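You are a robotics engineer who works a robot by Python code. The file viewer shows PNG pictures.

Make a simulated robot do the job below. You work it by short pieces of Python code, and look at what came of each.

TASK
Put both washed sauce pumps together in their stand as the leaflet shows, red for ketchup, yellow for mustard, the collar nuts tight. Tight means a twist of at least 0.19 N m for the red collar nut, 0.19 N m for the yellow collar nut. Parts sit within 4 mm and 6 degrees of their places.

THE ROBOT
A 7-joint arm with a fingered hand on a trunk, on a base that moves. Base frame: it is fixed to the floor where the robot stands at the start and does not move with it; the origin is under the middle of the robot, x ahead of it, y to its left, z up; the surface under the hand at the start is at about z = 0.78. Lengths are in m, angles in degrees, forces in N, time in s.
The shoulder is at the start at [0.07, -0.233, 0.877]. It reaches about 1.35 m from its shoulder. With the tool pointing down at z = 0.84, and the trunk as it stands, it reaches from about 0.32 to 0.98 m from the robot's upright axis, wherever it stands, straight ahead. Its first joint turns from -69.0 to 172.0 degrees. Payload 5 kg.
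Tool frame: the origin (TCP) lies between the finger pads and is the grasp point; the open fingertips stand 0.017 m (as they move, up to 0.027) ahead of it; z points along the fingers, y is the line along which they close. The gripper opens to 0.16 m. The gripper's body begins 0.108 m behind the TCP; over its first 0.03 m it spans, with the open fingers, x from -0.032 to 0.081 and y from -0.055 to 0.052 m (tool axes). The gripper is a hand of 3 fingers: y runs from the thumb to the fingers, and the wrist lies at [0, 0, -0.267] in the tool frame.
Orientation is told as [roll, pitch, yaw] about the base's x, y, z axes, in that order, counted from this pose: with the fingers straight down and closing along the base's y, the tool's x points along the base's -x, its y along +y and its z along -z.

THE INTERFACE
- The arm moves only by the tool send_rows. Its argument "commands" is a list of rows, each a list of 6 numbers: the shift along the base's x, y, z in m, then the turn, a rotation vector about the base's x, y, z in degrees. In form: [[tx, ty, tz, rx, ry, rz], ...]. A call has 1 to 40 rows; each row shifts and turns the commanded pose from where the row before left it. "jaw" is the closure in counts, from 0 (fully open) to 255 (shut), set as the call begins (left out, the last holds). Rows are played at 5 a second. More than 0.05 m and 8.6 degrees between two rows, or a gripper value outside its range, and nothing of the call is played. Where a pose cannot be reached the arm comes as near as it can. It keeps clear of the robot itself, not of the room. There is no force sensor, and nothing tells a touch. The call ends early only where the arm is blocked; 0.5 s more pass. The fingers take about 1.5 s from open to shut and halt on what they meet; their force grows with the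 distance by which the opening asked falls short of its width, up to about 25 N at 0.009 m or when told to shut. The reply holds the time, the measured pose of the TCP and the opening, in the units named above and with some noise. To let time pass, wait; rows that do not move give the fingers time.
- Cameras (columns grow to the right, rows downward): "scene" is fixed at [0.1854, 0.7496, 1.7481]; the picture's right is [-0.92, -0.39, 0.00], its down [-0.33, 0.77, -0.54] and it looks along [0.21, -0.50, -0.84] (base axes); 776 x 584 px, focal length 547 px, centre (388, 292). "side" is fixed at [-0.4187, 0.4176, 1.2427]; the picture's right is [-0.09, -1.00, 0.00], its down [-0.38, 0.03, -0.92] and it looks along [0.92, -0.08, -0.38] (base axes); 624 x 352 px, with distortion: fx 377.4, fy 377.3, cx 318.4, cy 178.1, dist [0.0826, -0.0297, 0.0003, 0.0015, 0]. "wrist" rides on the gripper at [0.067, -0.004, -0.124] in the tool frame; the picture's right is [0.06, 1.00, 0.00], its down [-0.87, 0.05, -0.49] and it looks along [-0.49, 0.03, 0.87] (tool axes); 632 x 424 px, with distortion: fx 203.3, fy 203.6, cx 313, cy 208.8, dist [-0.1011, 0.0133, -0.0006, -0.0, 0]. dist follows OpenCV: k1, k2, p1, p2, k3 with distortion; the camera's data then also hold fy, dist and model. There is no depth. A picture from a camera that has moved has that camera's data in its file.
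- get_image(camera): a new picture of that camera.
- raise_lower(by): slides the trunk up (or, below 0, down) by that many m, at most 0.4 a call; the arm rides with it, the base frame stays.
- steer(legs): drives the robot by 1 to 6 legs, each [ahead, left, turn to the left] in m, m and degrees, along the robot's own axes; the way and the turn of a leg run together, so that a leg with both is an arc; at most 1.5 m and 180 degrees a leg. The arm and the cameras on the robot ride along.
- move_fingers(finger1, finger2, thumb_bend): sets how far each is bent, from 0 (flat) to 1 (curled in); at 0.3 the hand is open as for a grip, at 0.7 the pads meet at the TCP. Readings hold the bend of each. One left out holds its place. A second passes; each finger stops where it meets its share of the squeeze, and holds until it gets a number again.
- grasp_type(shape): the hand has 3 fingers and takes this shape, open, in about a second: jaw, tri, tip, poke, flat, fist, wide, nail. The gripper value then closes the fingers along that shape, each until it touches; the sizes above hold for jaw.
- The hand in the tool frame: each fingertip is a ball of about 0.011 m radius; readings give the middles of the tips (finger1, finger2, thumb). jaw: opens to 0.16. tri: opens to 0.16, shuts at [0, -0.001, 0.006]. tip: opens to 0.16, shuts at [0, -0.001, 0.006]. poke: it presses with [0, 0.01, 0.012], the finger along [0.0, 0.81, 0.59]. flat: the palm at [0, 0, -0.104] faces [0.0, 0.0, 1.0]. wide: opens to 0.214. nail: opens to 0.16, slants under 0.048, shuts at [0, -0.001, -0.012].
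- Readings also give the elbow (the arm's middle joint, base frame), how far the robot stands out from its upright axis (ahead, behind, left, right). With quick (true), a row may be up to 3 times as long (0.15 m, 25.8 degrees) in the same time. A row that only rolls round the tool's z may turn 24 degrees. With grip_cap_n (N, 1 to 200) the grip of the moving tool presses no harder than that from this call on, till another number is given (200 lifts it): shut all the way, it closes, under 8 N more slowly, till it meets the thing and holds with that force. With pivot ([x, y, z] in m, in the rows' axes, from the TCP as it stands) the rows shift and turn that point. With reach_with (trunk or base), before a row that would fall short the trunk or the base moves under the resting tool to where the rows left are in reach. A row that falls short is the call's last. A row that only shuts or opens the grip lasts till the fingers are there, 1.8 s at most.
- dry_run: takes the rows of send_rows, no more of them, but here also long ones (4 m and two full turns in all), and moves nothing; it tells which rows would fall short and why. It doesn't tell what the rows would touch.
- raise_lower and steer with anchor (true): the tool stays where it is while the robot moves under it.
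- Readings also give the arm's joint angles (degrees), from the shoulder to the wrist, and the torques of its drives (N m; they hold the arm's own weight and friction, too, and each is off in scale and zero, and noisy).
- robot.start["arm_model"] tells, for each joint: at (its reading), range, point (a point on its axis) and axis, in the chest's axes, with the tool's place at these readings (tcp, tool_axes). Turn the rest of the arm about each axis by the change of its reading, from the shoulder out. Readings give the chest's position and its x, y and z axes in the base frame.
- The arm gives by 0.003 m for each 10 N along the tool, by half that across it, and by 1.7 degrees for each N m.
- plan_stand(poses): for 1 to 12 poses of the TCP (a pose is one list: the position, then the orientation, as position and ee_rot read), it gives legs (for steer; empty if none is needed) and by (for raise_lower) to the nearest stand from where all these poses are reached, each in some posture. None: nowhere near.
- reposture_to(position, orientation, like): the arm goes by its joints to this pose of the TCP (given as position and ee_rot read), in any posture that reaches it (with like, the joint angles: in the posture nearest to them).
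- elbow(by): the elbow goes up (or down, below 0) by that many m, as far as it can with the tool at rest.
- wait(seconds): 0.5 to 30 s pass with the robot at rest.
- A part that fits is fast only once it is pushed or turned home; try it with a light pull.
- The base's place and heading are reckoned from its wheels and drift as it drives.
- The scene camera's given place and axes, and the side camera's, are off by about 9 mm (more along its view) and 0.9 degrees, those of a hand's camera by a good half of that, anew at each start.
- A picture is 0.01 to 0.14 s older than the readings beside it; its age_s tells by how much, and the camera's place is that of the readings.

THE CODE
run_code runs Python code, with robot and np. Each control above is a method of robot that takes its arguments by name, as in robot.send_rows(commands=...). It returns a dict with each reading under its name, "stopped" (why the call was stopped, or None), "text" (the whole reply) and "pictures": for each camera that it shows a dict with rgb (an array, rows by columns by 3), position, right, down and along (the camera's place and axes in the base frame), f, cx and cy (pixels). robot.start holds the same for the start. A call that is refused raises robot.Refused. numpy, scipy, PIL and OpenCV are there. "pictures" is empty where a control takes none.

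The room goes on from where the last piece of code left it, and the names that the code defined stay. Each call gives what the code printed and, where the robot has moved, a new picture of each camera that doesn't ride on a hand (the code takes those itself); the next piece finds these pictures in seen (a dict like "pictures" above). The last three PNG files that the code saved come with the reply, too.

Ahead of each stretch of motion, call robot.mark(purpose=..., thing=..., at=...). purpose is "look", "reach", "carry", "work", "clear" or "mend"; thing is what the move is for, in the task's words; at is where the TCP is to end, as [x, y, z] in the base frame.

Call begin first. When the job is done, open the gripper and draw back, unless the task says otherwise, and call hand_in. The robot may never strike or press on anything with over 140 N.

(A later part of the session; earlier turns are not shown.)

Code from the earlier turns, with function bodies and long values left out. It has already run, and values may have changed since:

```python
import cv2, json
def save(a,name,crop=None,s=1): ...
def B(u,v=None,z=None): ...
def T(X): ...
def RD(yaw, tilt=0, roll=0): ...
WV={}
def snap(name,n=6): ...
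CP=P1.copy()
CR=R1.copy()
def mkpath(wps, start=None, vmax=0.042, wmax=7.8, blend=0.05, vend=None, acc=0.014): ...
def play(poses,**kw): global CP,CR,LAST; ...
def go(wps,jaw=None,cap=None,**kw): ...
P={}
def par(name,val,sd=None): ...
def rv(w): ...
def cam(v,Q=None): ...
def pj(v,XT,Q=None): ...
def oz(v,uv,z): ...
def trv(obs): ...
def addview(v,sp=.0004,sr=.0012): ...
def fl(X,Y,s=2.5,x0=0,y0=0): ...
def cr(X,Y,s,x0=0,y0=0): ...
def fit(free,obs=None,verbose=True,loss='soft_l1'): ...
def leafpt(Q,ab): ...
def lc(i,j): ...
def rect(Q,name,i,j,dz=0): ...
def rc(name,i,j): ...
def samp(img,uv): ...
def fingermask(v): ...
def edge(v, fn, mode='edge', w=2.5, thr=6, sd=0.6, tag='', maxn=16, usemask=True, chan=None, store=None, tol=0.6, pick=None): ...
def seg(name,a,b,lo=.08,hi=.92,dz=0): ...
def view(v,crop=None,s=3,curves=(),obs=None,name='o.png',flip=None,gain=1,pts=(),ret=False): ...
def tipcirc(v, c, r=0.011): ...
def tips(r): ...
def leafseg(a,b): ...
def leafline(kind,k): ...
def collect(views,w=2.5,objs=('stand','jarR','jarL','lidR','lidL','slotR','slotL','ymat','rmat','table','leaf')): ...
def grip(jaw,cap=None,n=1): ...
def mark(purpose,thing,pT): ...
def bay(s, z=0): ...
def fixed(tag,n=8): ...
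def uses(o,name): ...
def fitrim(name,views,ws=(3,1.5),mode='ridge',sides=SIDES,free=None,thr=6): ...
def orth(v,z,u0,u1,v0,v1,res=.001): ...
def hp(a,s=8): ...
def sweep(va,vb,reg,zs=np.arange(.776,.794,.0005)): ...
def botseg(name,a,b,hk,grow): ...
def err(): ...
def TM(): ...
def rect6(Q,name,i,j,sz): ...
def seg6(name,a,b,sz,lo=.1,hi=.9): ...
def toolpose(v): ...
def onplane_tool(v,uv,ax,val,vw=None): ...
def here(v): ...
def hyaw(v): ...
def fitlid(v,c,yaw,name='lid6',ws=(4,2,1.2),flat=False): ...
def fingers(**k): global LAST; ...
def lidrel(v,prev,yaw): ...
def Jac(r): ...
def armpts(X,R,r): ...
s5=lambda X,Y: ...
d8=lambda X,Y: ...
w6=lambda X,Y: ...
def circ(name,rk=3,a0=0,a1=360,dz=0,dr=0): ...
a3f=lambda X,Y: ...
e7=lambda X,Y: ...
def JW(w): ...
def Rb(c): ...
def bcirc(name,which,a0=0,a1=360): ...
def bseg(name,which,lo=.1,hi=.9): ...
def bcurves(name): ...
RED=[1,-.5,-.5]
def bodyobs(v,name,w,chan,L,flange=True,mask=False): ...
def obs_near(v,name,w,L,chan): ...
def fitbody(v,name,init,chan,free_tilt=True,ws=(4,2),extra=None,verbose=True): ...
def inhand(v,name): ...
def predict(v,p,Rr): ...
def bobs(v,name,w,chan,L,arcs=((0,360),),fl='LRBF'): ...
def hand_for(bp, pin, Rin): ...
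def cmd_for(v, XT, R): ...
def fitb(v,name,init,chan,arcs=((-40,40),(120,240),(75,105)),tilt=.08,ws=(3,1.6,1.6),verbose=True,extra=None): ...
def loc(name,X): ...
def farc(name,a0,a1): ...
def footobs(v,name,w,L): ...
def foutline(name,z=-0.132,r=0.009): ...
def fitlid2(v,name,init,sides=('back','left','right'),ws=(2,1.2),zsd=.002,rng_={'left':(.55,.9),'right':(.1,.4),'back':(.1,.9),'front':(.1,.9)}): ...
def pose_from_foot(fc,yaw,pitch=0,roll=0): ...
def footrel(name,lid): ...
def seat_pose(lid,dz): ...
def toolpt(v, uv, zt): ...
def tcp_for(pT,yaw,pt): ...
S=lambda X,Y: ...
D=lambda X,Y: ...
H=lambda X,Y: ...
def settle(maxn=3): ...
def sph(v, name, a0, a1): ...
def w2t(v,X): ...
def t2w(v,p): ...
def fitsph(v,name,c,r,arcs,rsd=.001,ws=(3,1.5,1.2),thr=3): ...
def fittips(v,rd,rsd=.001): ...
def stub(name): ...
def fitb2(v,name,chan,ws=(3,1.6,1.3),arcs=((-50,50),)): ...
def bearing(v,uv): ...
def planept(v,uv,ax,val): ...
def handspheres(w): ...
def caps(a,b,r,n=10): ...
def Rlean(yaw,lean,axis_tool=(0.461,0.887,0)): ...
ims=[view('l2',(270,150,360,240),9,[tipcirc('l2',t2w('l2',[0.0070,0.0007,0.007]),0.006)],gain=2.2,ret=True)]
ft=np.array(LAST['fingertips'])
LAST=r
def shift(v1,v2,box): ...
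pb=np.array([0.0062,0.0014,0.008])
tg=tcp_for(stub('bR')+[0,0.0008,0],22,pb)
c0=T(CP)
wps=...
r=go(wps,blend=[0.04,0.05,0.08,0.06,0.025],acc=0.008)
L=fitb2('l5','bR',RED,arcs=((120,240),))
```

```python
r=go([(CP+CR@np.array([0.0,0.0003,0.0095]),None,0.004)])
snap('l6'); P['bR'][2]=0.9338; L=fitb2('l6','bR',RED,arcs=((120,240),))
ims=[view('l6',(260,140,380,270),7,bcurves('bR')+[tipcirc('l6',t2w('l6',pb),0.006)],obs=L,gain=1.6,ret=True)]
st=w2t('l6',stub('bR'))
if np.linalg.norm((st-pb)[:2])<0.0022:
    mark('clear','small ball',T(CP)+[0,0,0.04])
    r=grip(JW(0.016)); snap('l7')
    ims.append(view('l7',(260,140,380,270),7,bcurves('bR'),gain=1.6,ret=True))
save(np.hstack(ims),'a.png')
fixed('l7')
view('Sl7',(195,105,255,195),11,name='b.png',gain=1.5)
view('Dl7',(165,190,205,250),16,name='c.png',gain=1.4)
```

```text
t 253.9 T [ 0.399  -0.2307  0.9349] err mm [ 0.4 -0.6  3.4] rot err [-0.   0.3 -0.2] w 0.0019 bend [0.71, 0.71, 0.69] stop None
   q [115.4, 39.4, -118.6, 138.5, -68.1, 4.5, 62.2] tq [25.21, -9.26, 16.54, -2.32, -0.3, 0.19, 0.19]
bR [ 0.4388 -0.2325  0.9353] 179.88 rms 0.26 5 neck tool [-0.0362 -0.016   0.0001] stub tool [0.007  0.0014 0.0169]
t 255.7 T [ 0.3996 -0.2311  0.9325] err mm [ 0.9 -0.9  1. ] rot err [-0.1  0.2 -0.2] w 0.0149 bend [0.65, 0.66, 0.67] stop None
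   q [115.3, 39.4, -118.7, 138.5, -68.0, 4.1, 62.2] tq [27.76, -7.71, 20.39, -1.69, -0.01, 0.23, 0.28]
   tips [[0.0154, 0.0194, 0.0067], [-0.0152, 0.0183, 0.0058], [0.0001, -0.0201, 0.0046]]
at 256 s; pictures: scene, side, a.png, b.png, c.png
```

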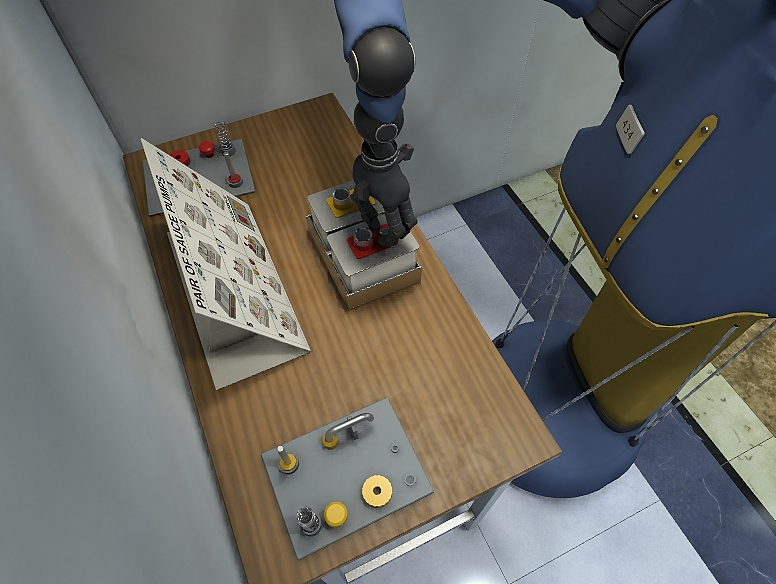

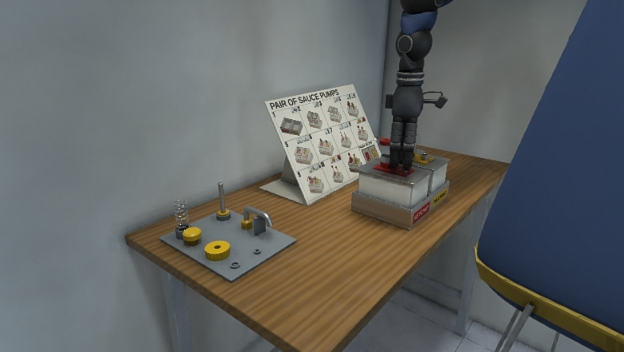

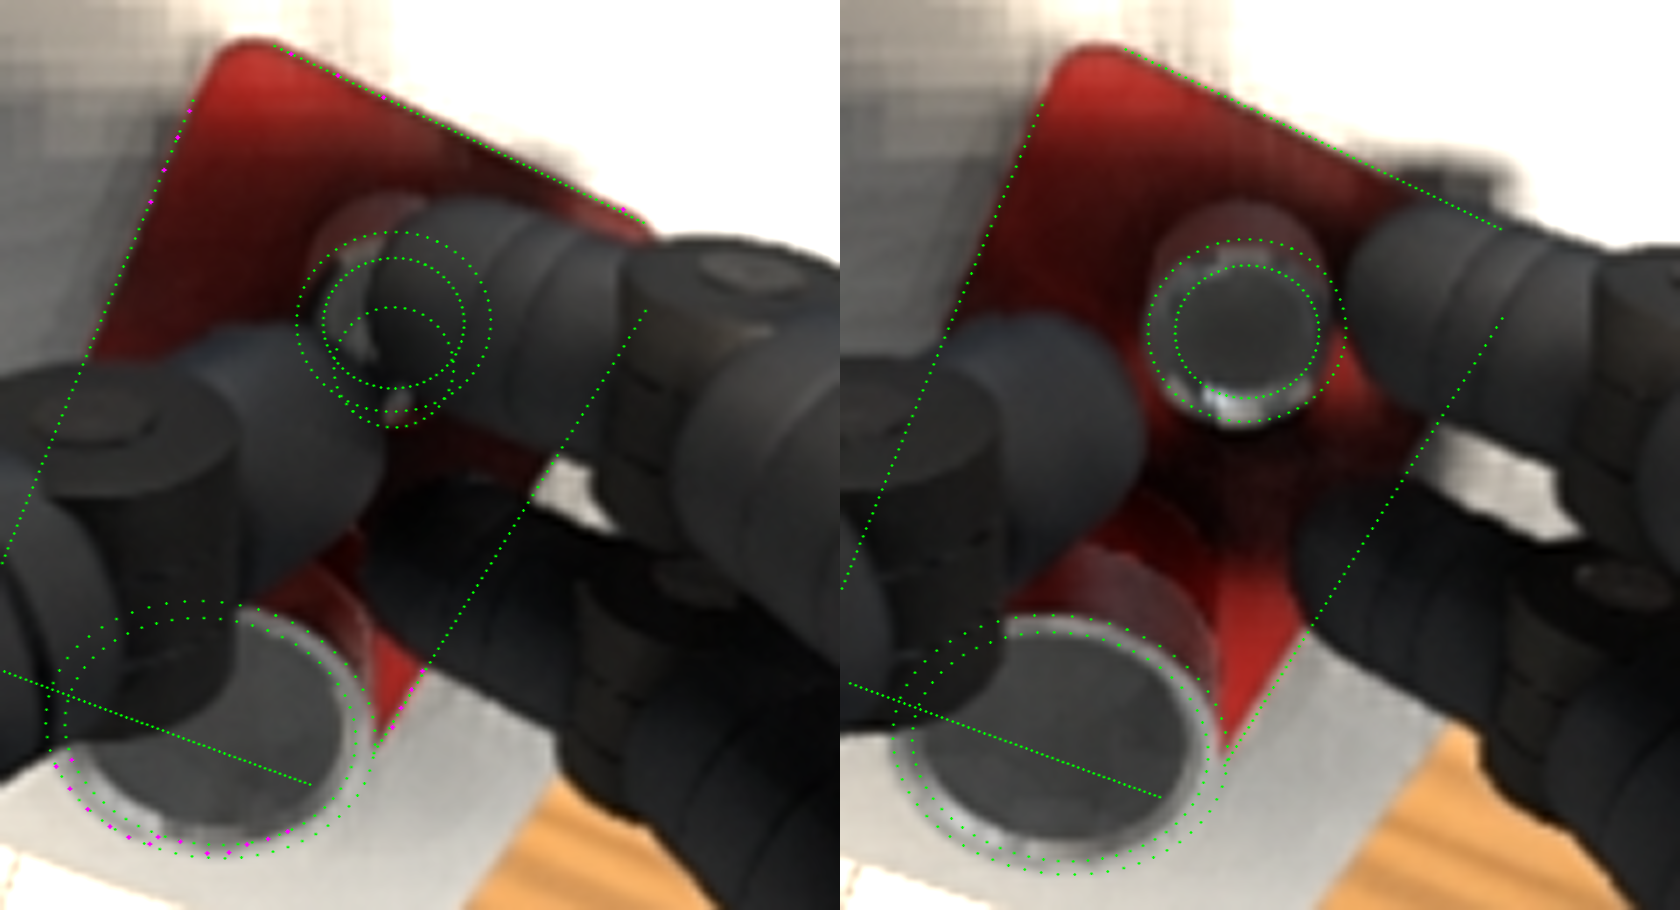

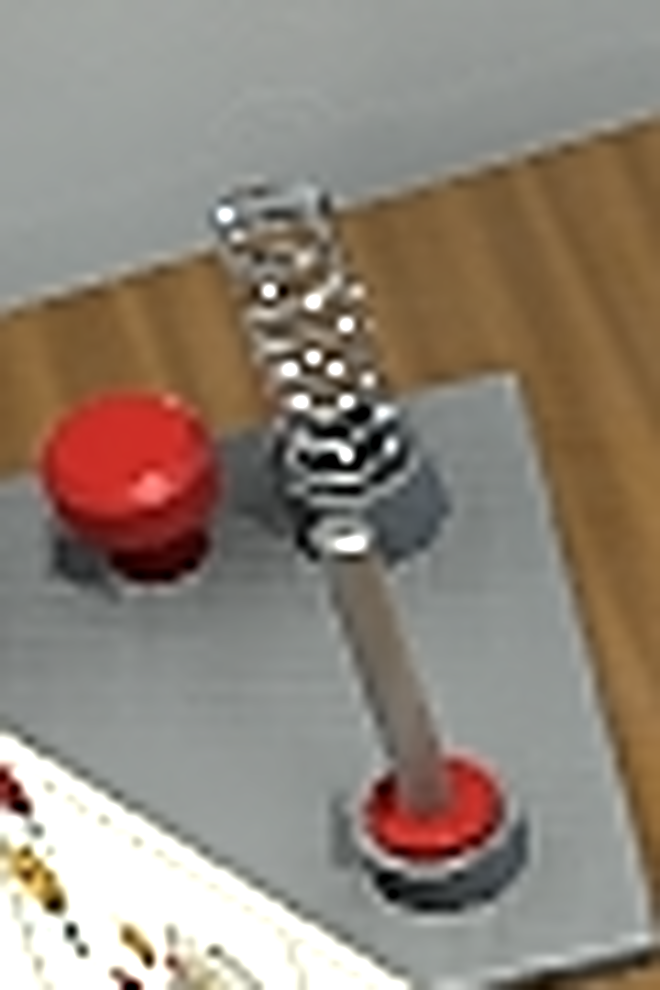

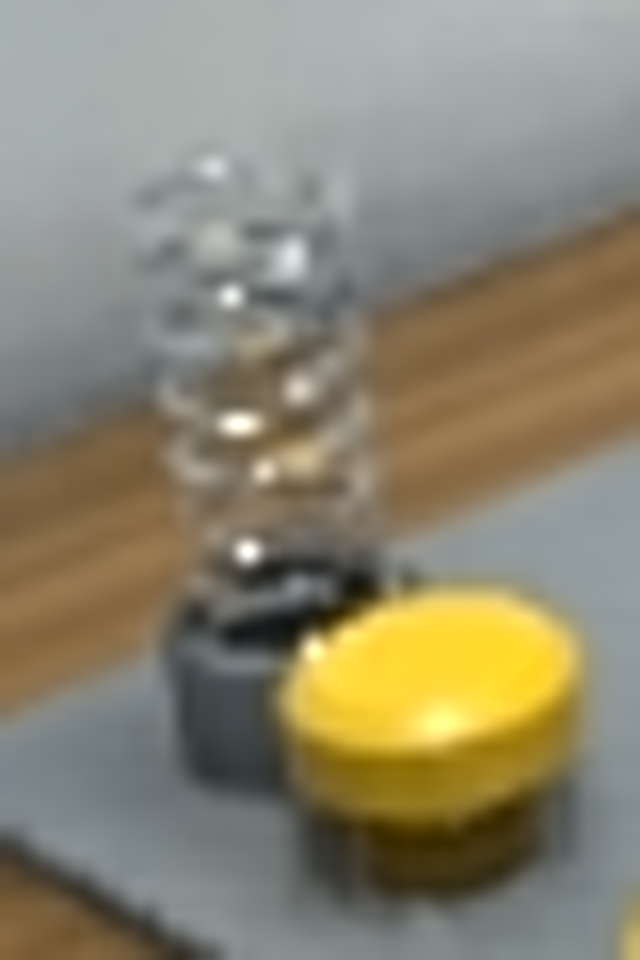

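```python
view('l7',None,2.4,name='a.png',gain=1.3)
def diff(a,b,g=6):
    d=np.abs(WV[a]['rgb']/WV[a]['rgb'].mean()-WV[b]['rgb']/WV[b]['rgb'].mean()).max(2)*WV[a]['rgb'].mean(); return np.clip(d*g,0,255)
save(diff('Sl7','Sk7',5),'b.png',s=1.8)
view('Sl7',(280,140,480,330),6,name='c.png',gain=1.2)
```

```text
at 256 s; pictures: a.png, b.png, c.png
```

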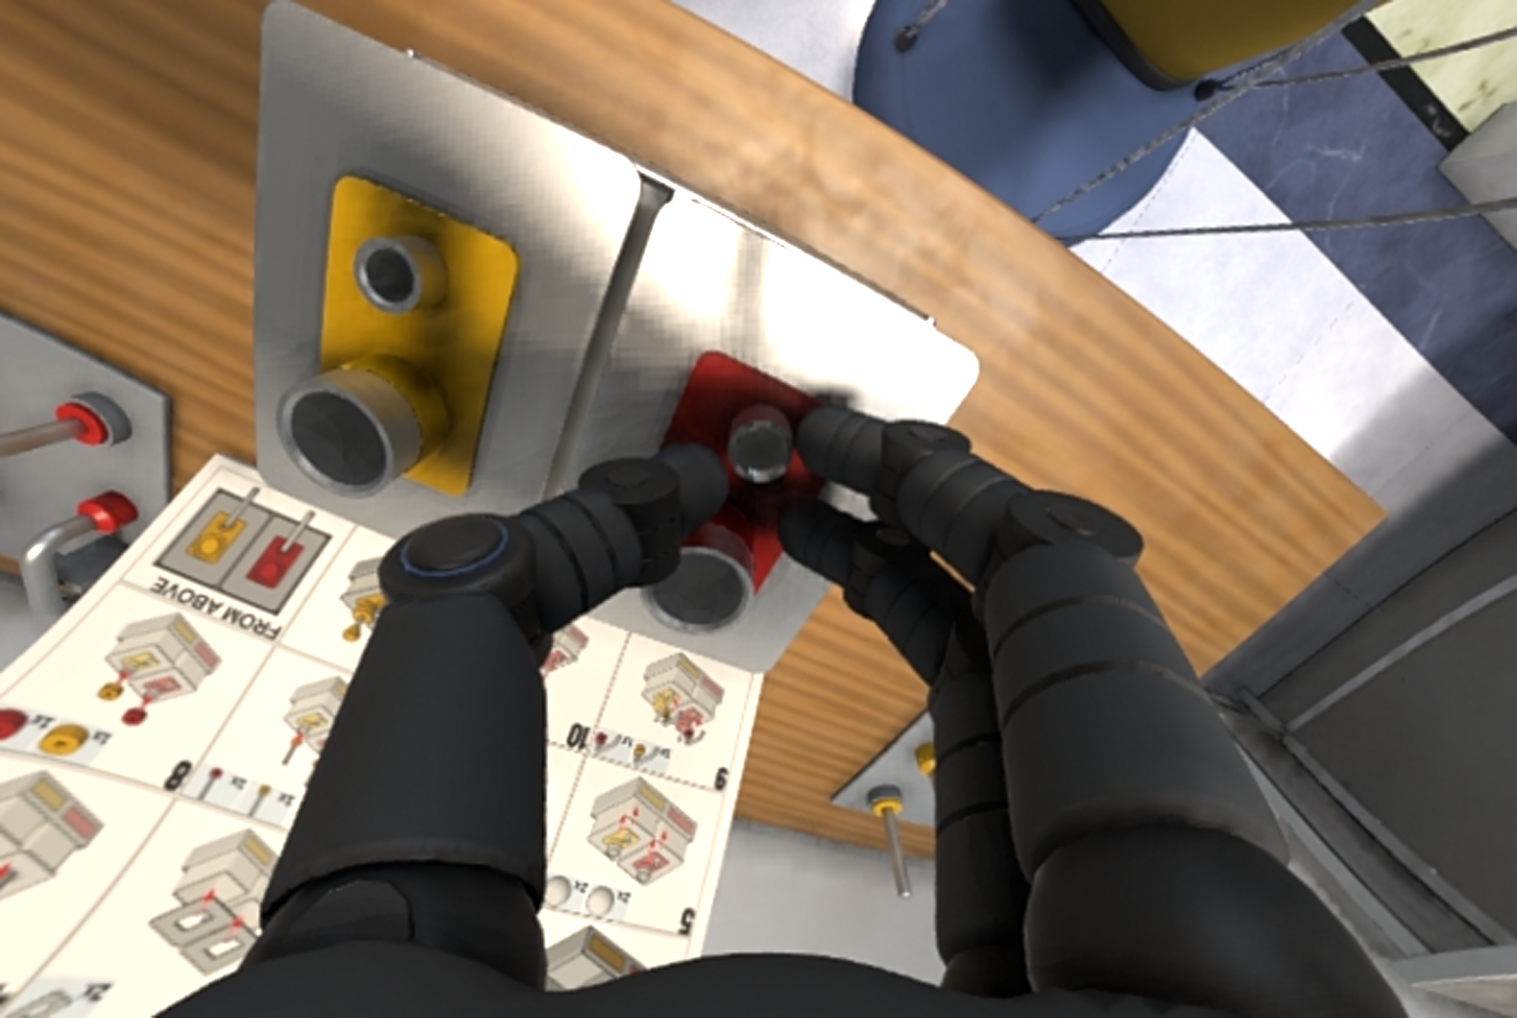

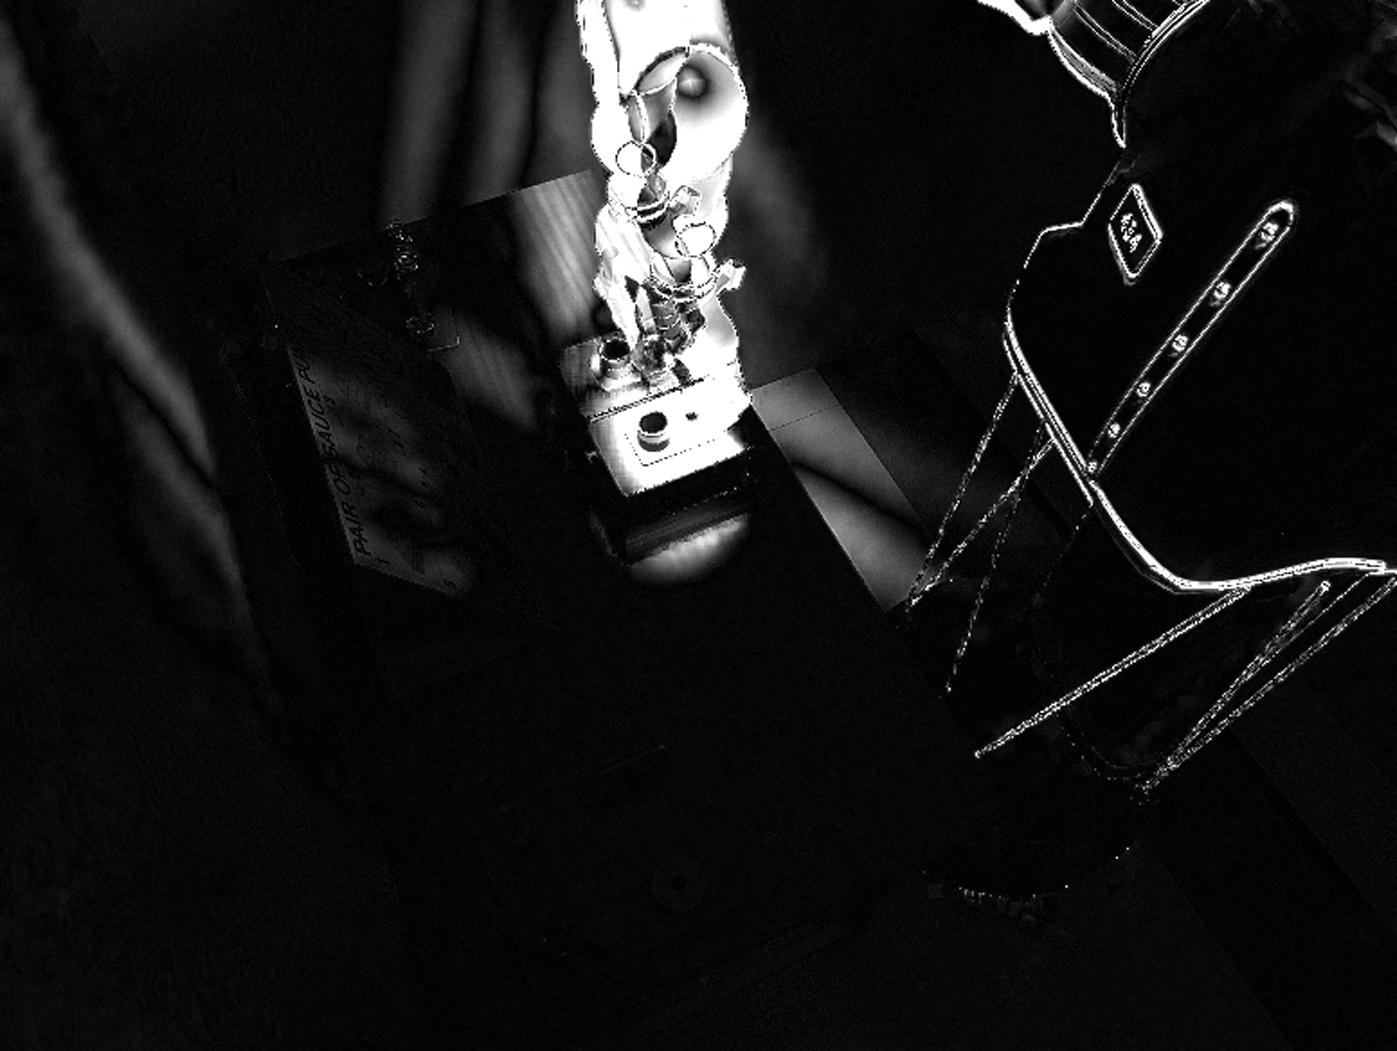

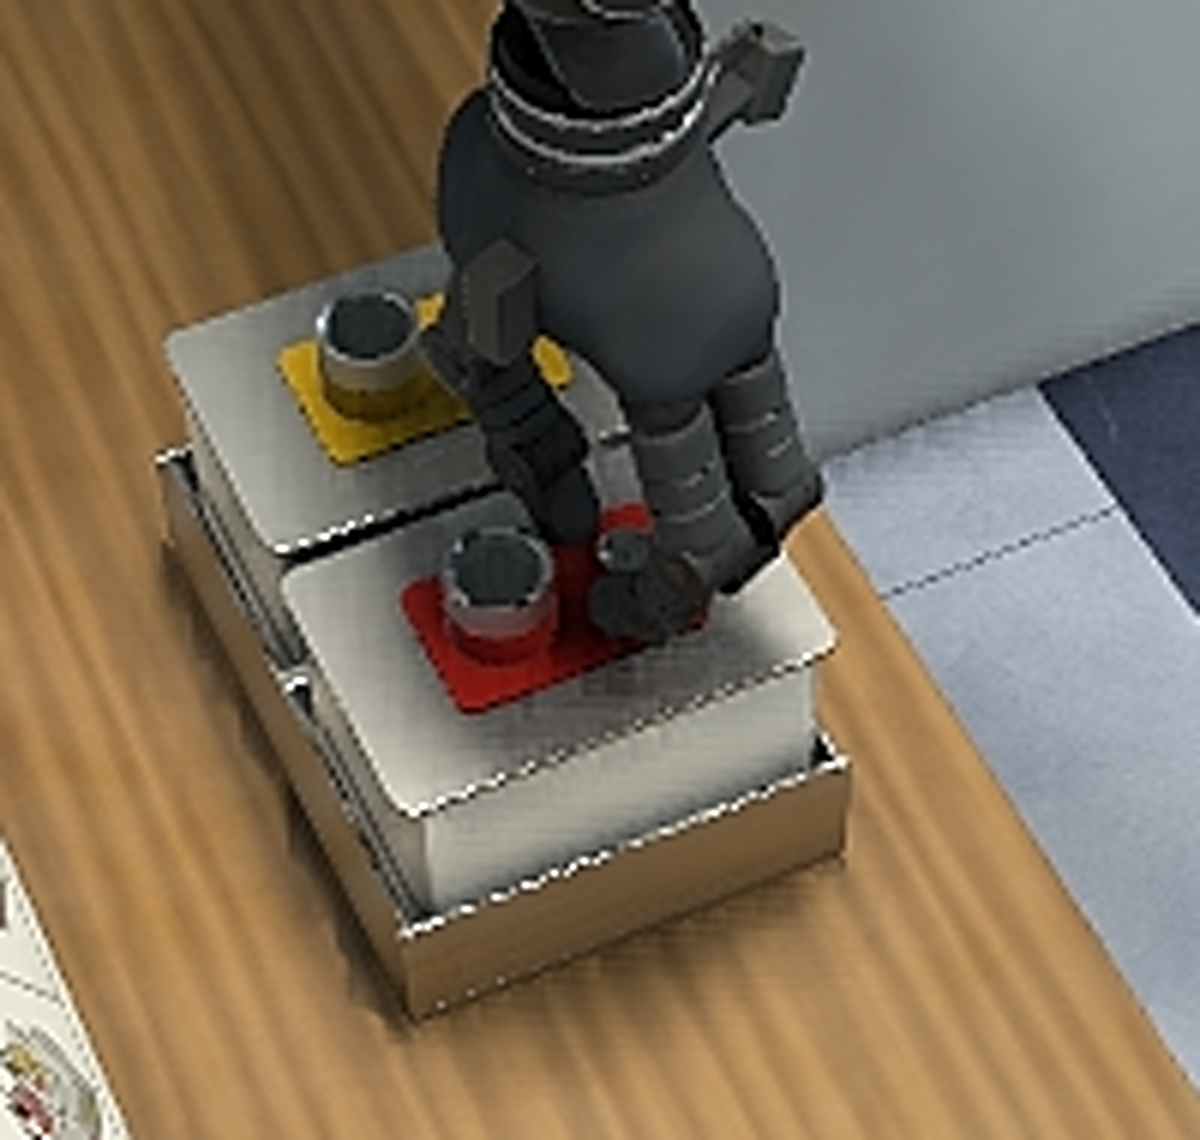

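```python
spR=np.array([0.5895,-0.7297,0.8727]); psp=np.array([0,0.003,0])
h=tcp_for(spR,-5,psp); h[2]=0.905; c0=T(CP)
mark('reach','spring',[h[0],h[1],0.868])
wps=[(B(c0+[0,0,0.05]),RD(20),0.03),(B([0.48,-0.52,0.985]),RD(5)),(B([h[0],h[1],0.96]),RD(-5)),(B(h),RD(-5),0.025)]
ps=mkpath(wps,blend=[0.025,0.08,0.035])
r=play(ps,jaw=JW(0.016))
snap('m0')
view('m0',(250,120,390,250),7,pts=[spR,[spR[0],spR[1],0.79]],name='a.png',gain=1.5)
```

```text
t 259.7 T [ 0.5887 -0.734   0.9056] err mm [-0.6 -1.4  0.6] rot err [ 0.1  0.2 -0.3] w 0.0143 bend [0.66, 0.66, 0.67] stop None
   q [113.9, 56.9, -130.7, 81.6, -71.6, 15.2, 16.9] tq [30.33, -21.32, 24.96, -5.68, 0.01, 0.25, 0.13]
at 260 s; pictures: scene, side, a.png
```

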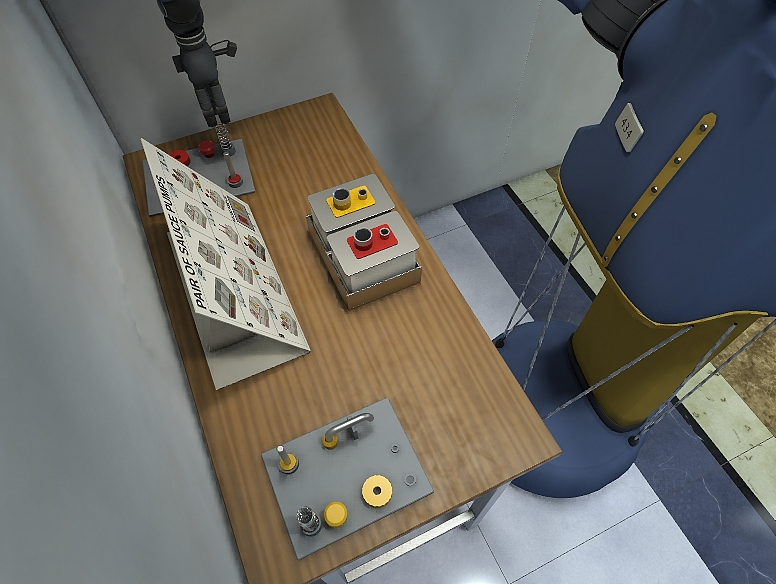

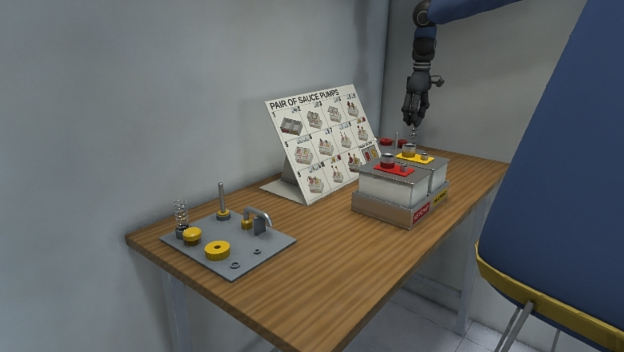

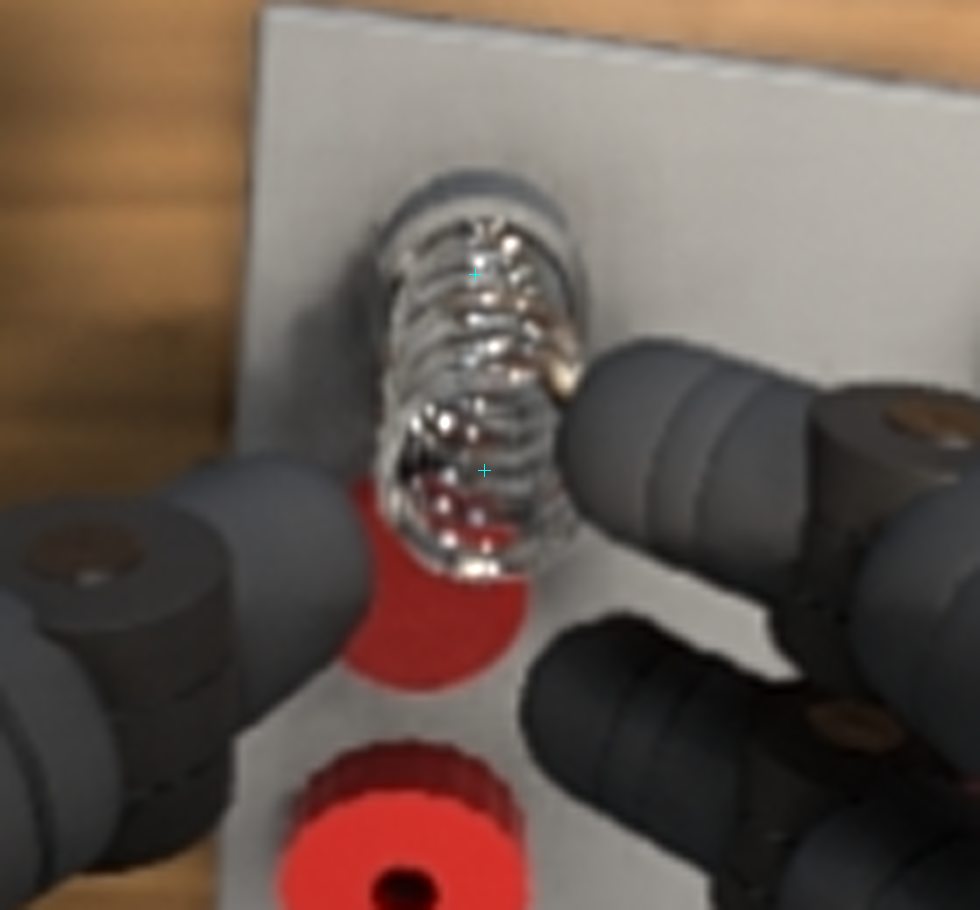

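```python
spR=oz('m0',cr(485,479,7,250,120),0.873); print(spR, oz('m0',cr(482,298,7,250,120),0.807))
t=tcp_for(spR,-5,psp); t[2]=0.8665
Xc,Rc=cmd_for('m0',t,RD(-5)); print(T(Xc)-T(CP))
r=play([(CP,CR)]+mkpath([(Xc+[0,0,0.028],Rc,0.005),(Xc,Rc,0.012)],blend=0.003),jaw=JW(0.036)); print(r['fingertips'])
snap('m1'); print(here('m1'))
def ring(c,r,n=60): a=np.linspace(0,2*np.pi,n); return np.array(c)+np.c_[r*np.cos(a),r*np.sin(a),0*a]
view('m1',(250,120,390,250),7,[ring(spR,0.013)],name='a.png',gain=1.5)
```

```text
[ 0.5905 -0.7296  0.873 ] [ 0.5885 -0.7288  0.807 ]
[ 0.0016  0.0015 -0.0391]
t 261.9 T [ 0.5913 -0.7331  0.8668] err mm [ 0.4 -1.9  0.9] rot err [ 0.1 -0.1 -0.2] w 0.0343 bend [0.61, 0.61, 0.62] stop None
   q [109.6, 57.0, -128.7, 80.9, -69.7, 13.5, 16.5] tq [30.68, -17.28, 25.0, -5.59, 0.03, 0.26, 0.2]
[[0.015, 0.0289, 0.0067], [-0.0149, 0.0291, 0.0075], [-0.0002, -0.0297, 0.0051]]
[ 0.5909 -0.7322  0.8666]
at 262 s; pictures: scene, side, a.png
```

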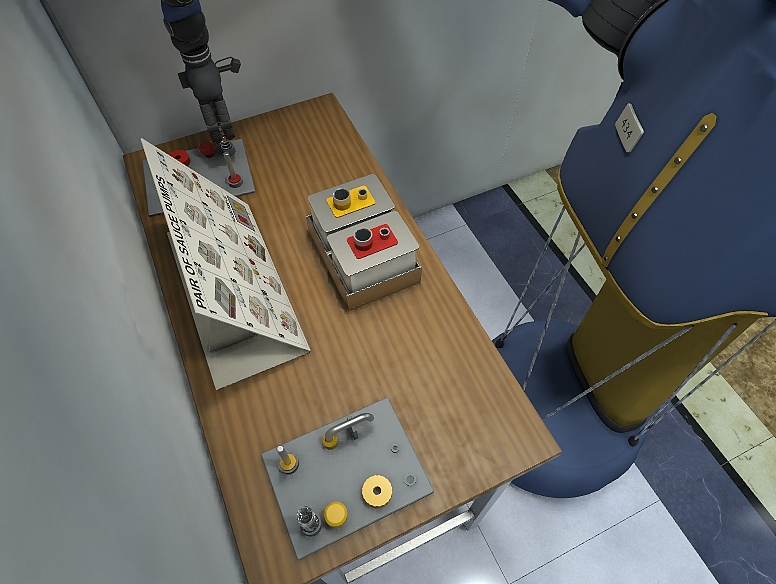

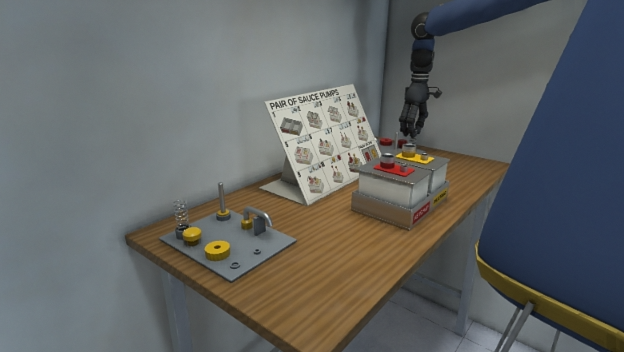

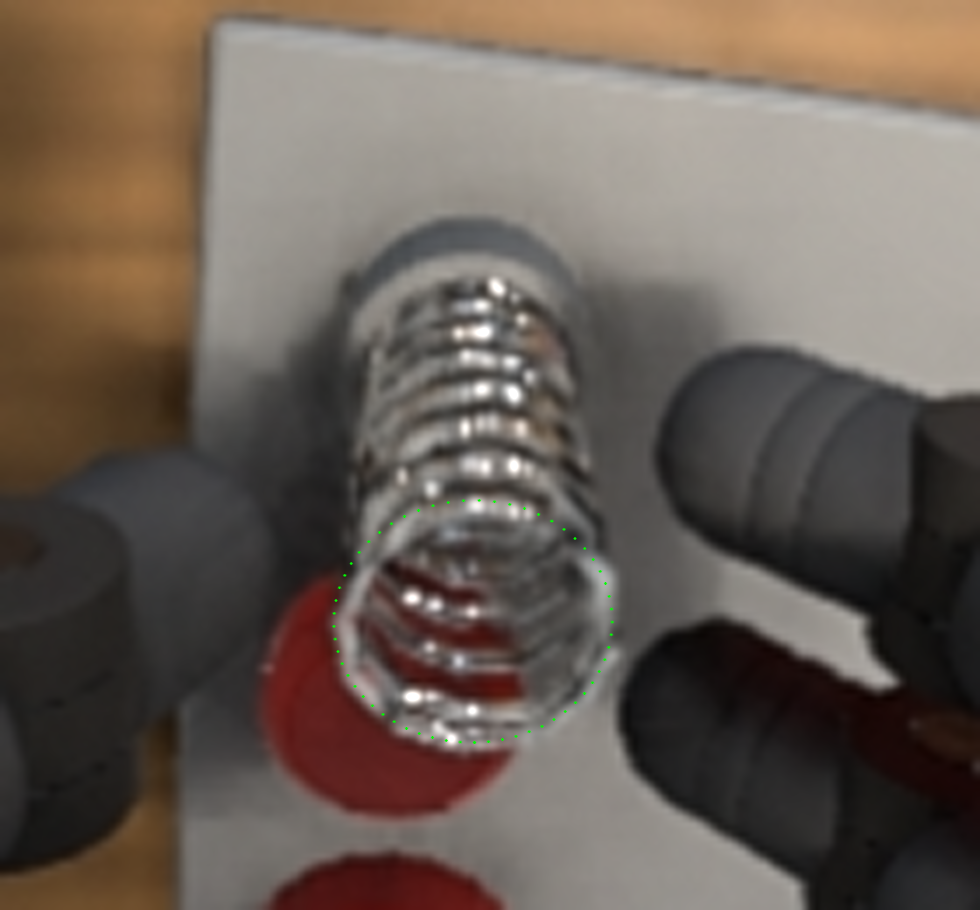

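```python
r=grip(255,7); settle()
snap('m2')
view('m2',(250,120,390,250),7,[ring(spR,0.013)],name='a.png',gain=1.5)
```

```text
t 263.4 T [ 0.5915 -0.7333  0.8664] err mm [ 0.6 -2.   0.5] rot err [ 0.1 -0.1 -0.2] w 0.0165 bend [0.65, 0.65, 0.66] stop None
   q [109.6, 57.0, -128.7, 80.9, -69.7, 13.5, 16.5] tq [31.25, -17.0, 25.02, -5.33, -0.06, 0.34, 0.23]
   tips [[0.0159, 0.0196, 0.0068], [-0.015, 0.0205, 0.006], [-0.0006, -0.0199, 0.0057]]
   settle 0.0158 [[0.0159, 0.0196, 0.0068], [-0.015, 0.0205, 0.006], [-0.0001, -0.0189, 0.0054]] [ 0.5 -2.1  0.5]
at 264 s; pictures: scene, side, a.png
```

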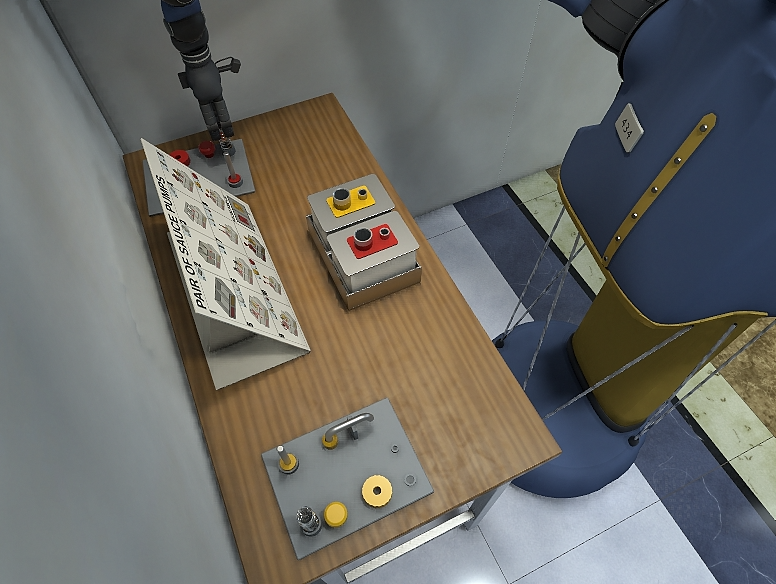

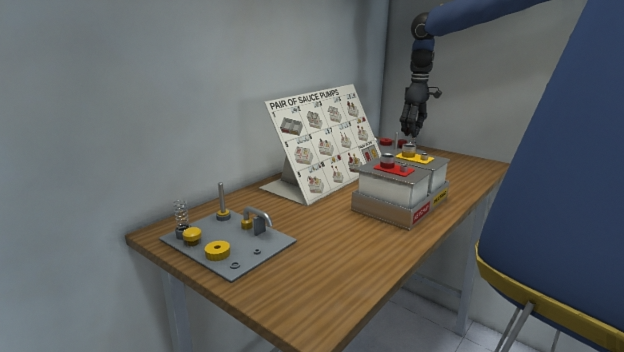

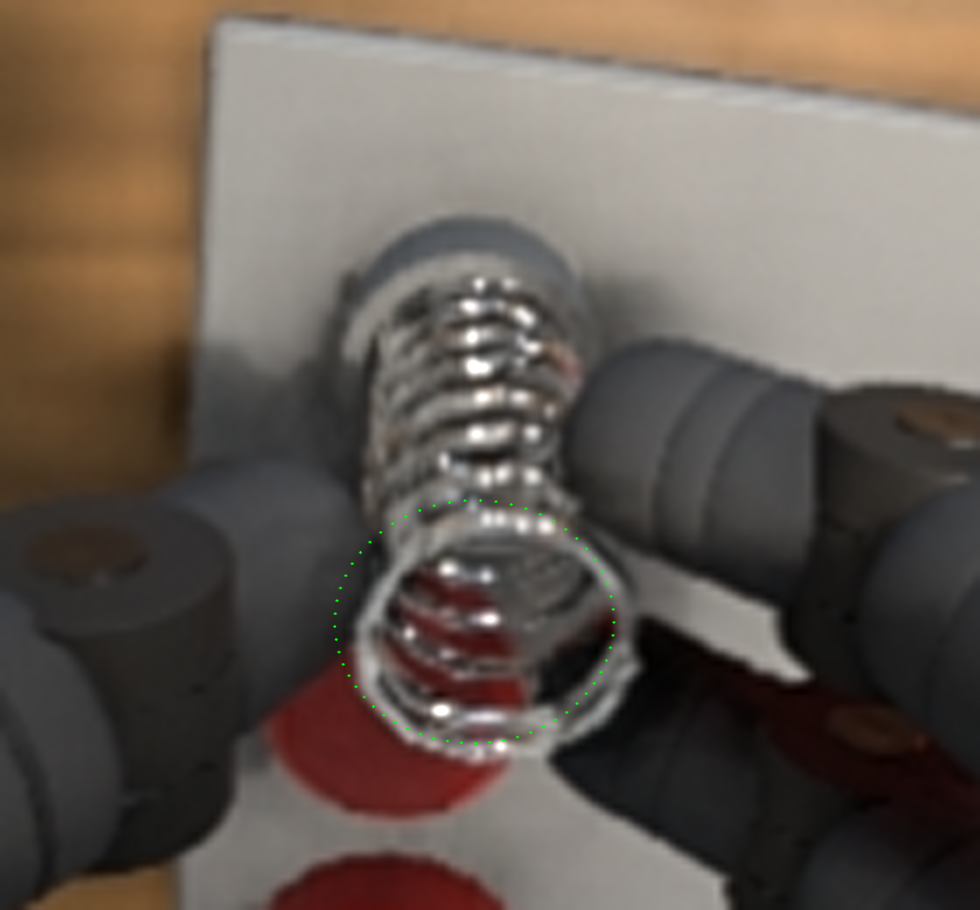

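```python
pbot=np.array([0.0015,0.0035,0.076])
t=tcp_for([0.4390,-0.2325,0.944],0,pbot); print(t); c0=T(CP)
mark('carry','spring',[t[0],t[1],0.954])
wps=[(B(c0+[0,0,0.03]),None,0.012),(B([c0[0],c0[1],1.0]),None,0.03),(B([0.50,-0.55,1.055]),RD(-2)),(B([t[0],t[1]-0.06,1.055]),RD(0)),(B([t[0],t[1],1.05]),RD(0)),(B(t),RD(0),0.012)]
r=go(wps,blend=[0.01,0.04,0.08,0.03,0.015],acc=0.01); print(r['fingertips'])
snap('m3'); fixed('m3')
L=fitb2('m3','bR',RED,arcs=((-50,50),))
view('m3',(260,100,380,240),8,bcurves('bR'),obs=L,name='a.png',gain=1.2)
view('Sm3',(335,190,400,260),14,[ring(t2w('m3',pbot),0.013)],name='b.png',gain=1.2)
view('Dm3',(365,115,420,180),15,[ring(t2w('m3',pbot),0.013)],name='c.png',gain=1.4)
```

```text
[ 0.4405 -0.236   1.02  ]
t 269.0 T [ 0.4419 -0.2349  1.0196] err mm [ 1.4  1.1 -0.4] rot err [ 0.   0.  -0.2] w 0.0168 bend [0.65, 0.66, 0.66] stop None
   q [123.9, 39.2, -117.1, 133.9, -69.2, 15.2, 80.5] tq [27.75, -10.78, 21.41, -6.19, 0.03, 0.22, 0.23]
[[0.0159, 0.0196, 0.0068], [-0.0151, 0.0192, 0.0062], [-0.0001, -0.0189, 0.0054]]
bR [ 0.4392 -0.2324  0.934 ] 179.56 rms 0.11 8 neck tool [0.0032 0.0029 0.0864] stub tool [0.0498 0.0031 0.103 ]
at 269 s; pictures: scene, side, a.png, b.png, c.png
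```

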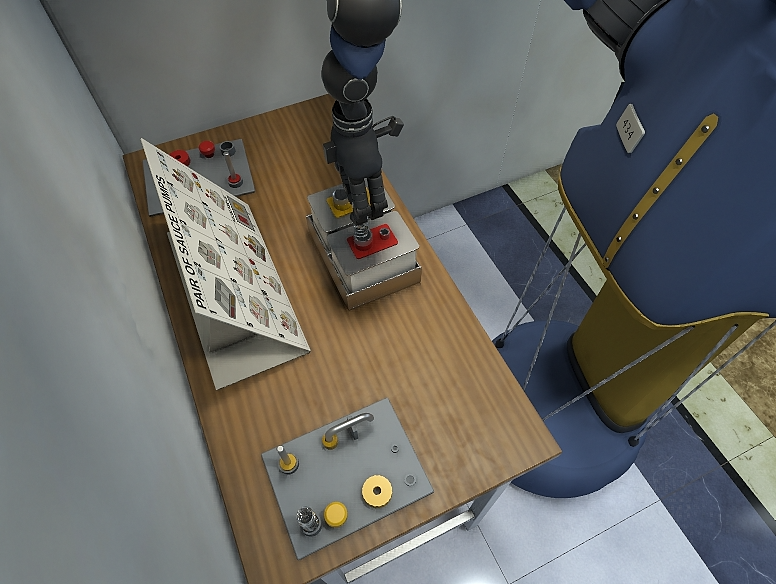

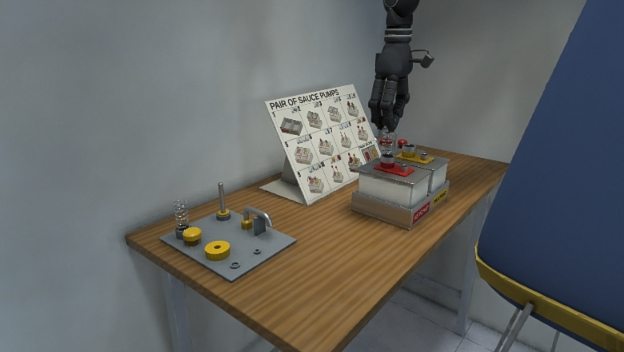

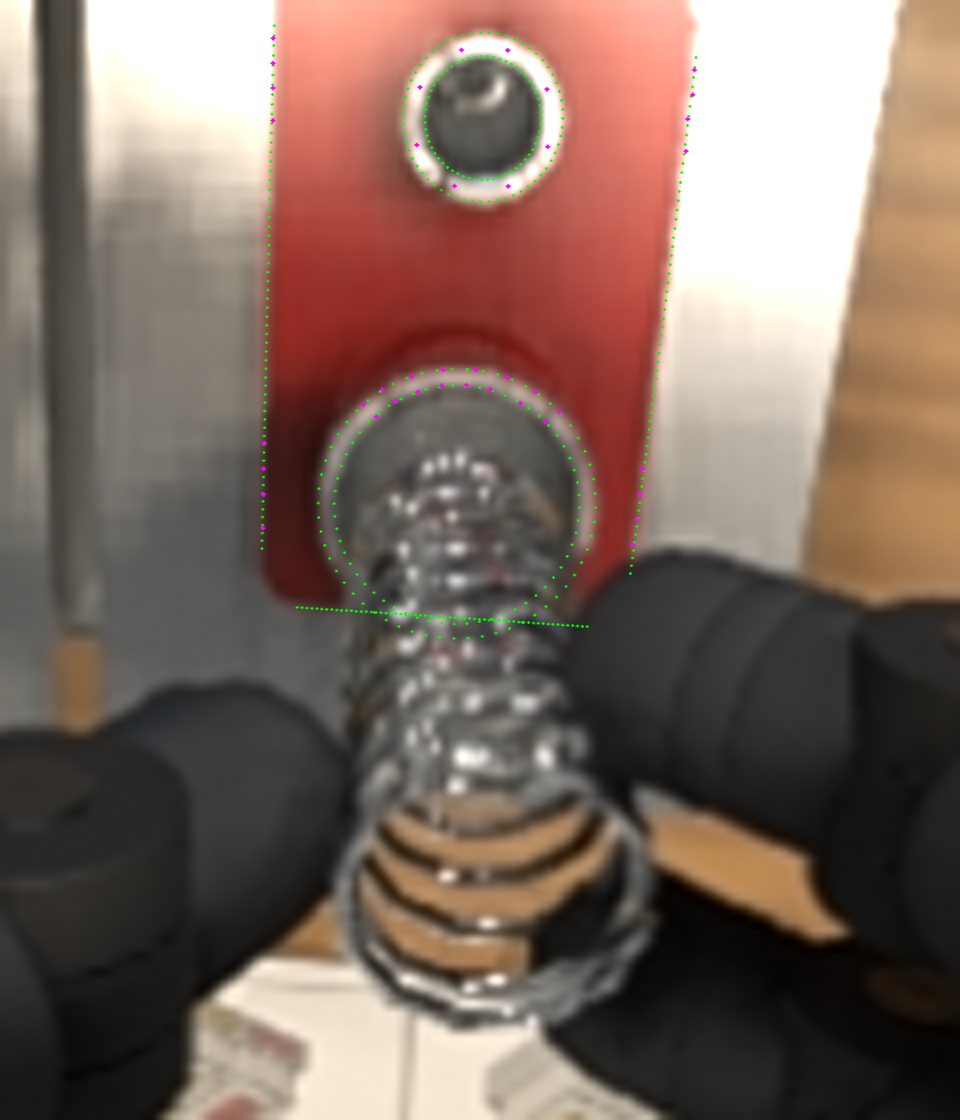

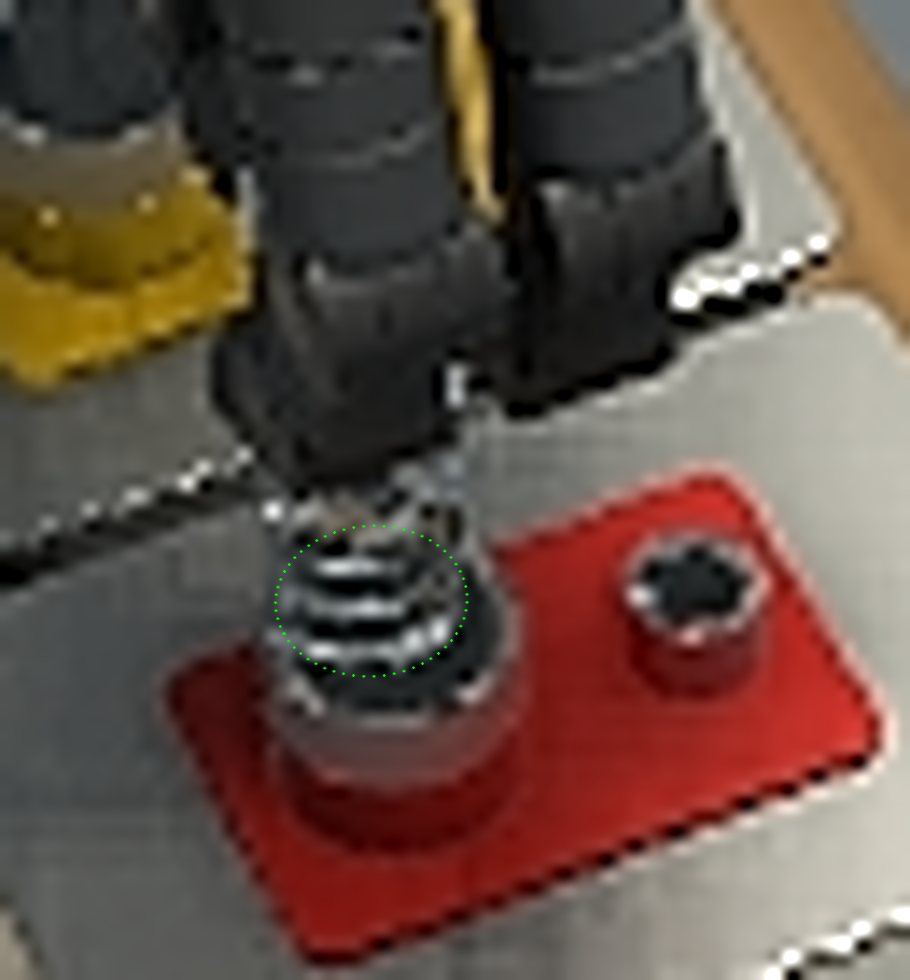

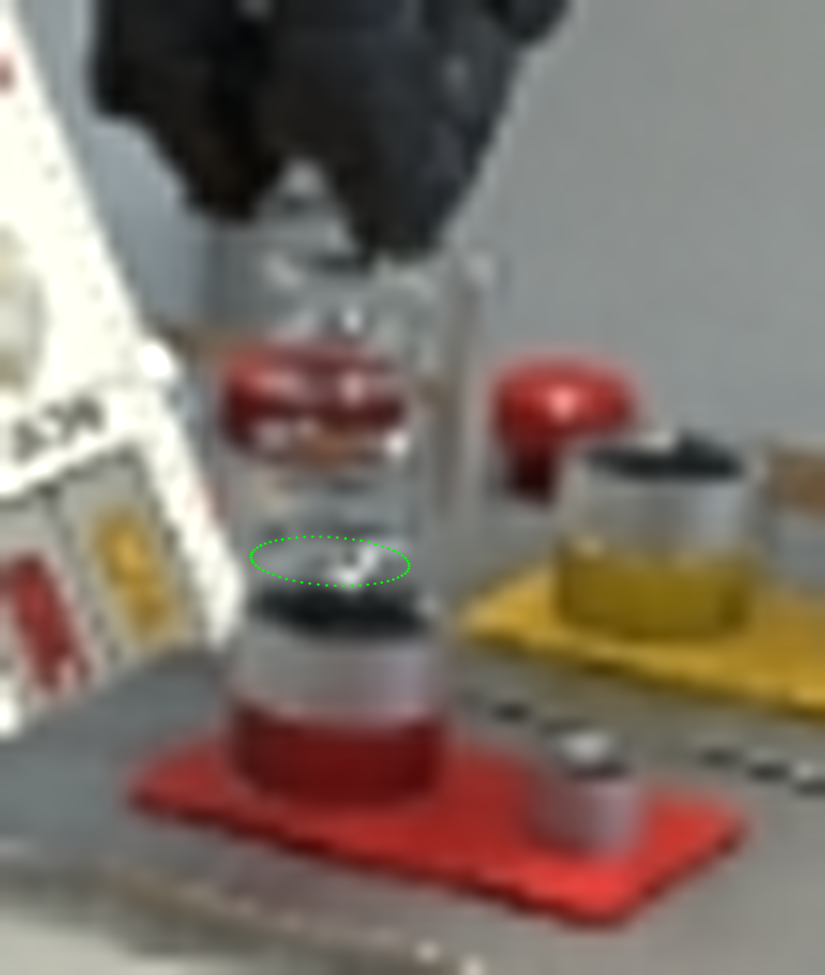

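```python
pf=toolpt('m3',cr(457,449,8,260,100),0.076); pl=toolpt('m3',cr(352,545,8,260,100),0.076); pr_=toolpt('m3',cr(563,555,8,260,100),0.076); print(pf,pl,pr_)
pbot=np.array([pf[0]-0.013,(pl[1]+pr_[1])/2,0.076]); print(pbot, w2t('m3',P['bR'][:3]))
ptop=toolpt('m3',cr(495,893,8,260,100),-0.006); print(ptop)
save(np.hstack([view('m3',(280,140,360,200),10,[ring(t2w('m3',pbot),0.013)],gain=1.5,ret=True),view('i5',(306,110,346,150),15,ret=True),view('m3',(305,100,335,130),20,ret=True)]),'a.png')
```

```text
[0.0138 0.0021 0.076 ] [ 0.0007 -0.0102  0.076 ] [0.0012 0.0164 0.076 ]
[0.0008 0.0031 0.076 ] [0.0032 0.0029 0.0864]
[-0.0009  0.0056 -0.006 ]
at 269 s; pictures: a.png
```

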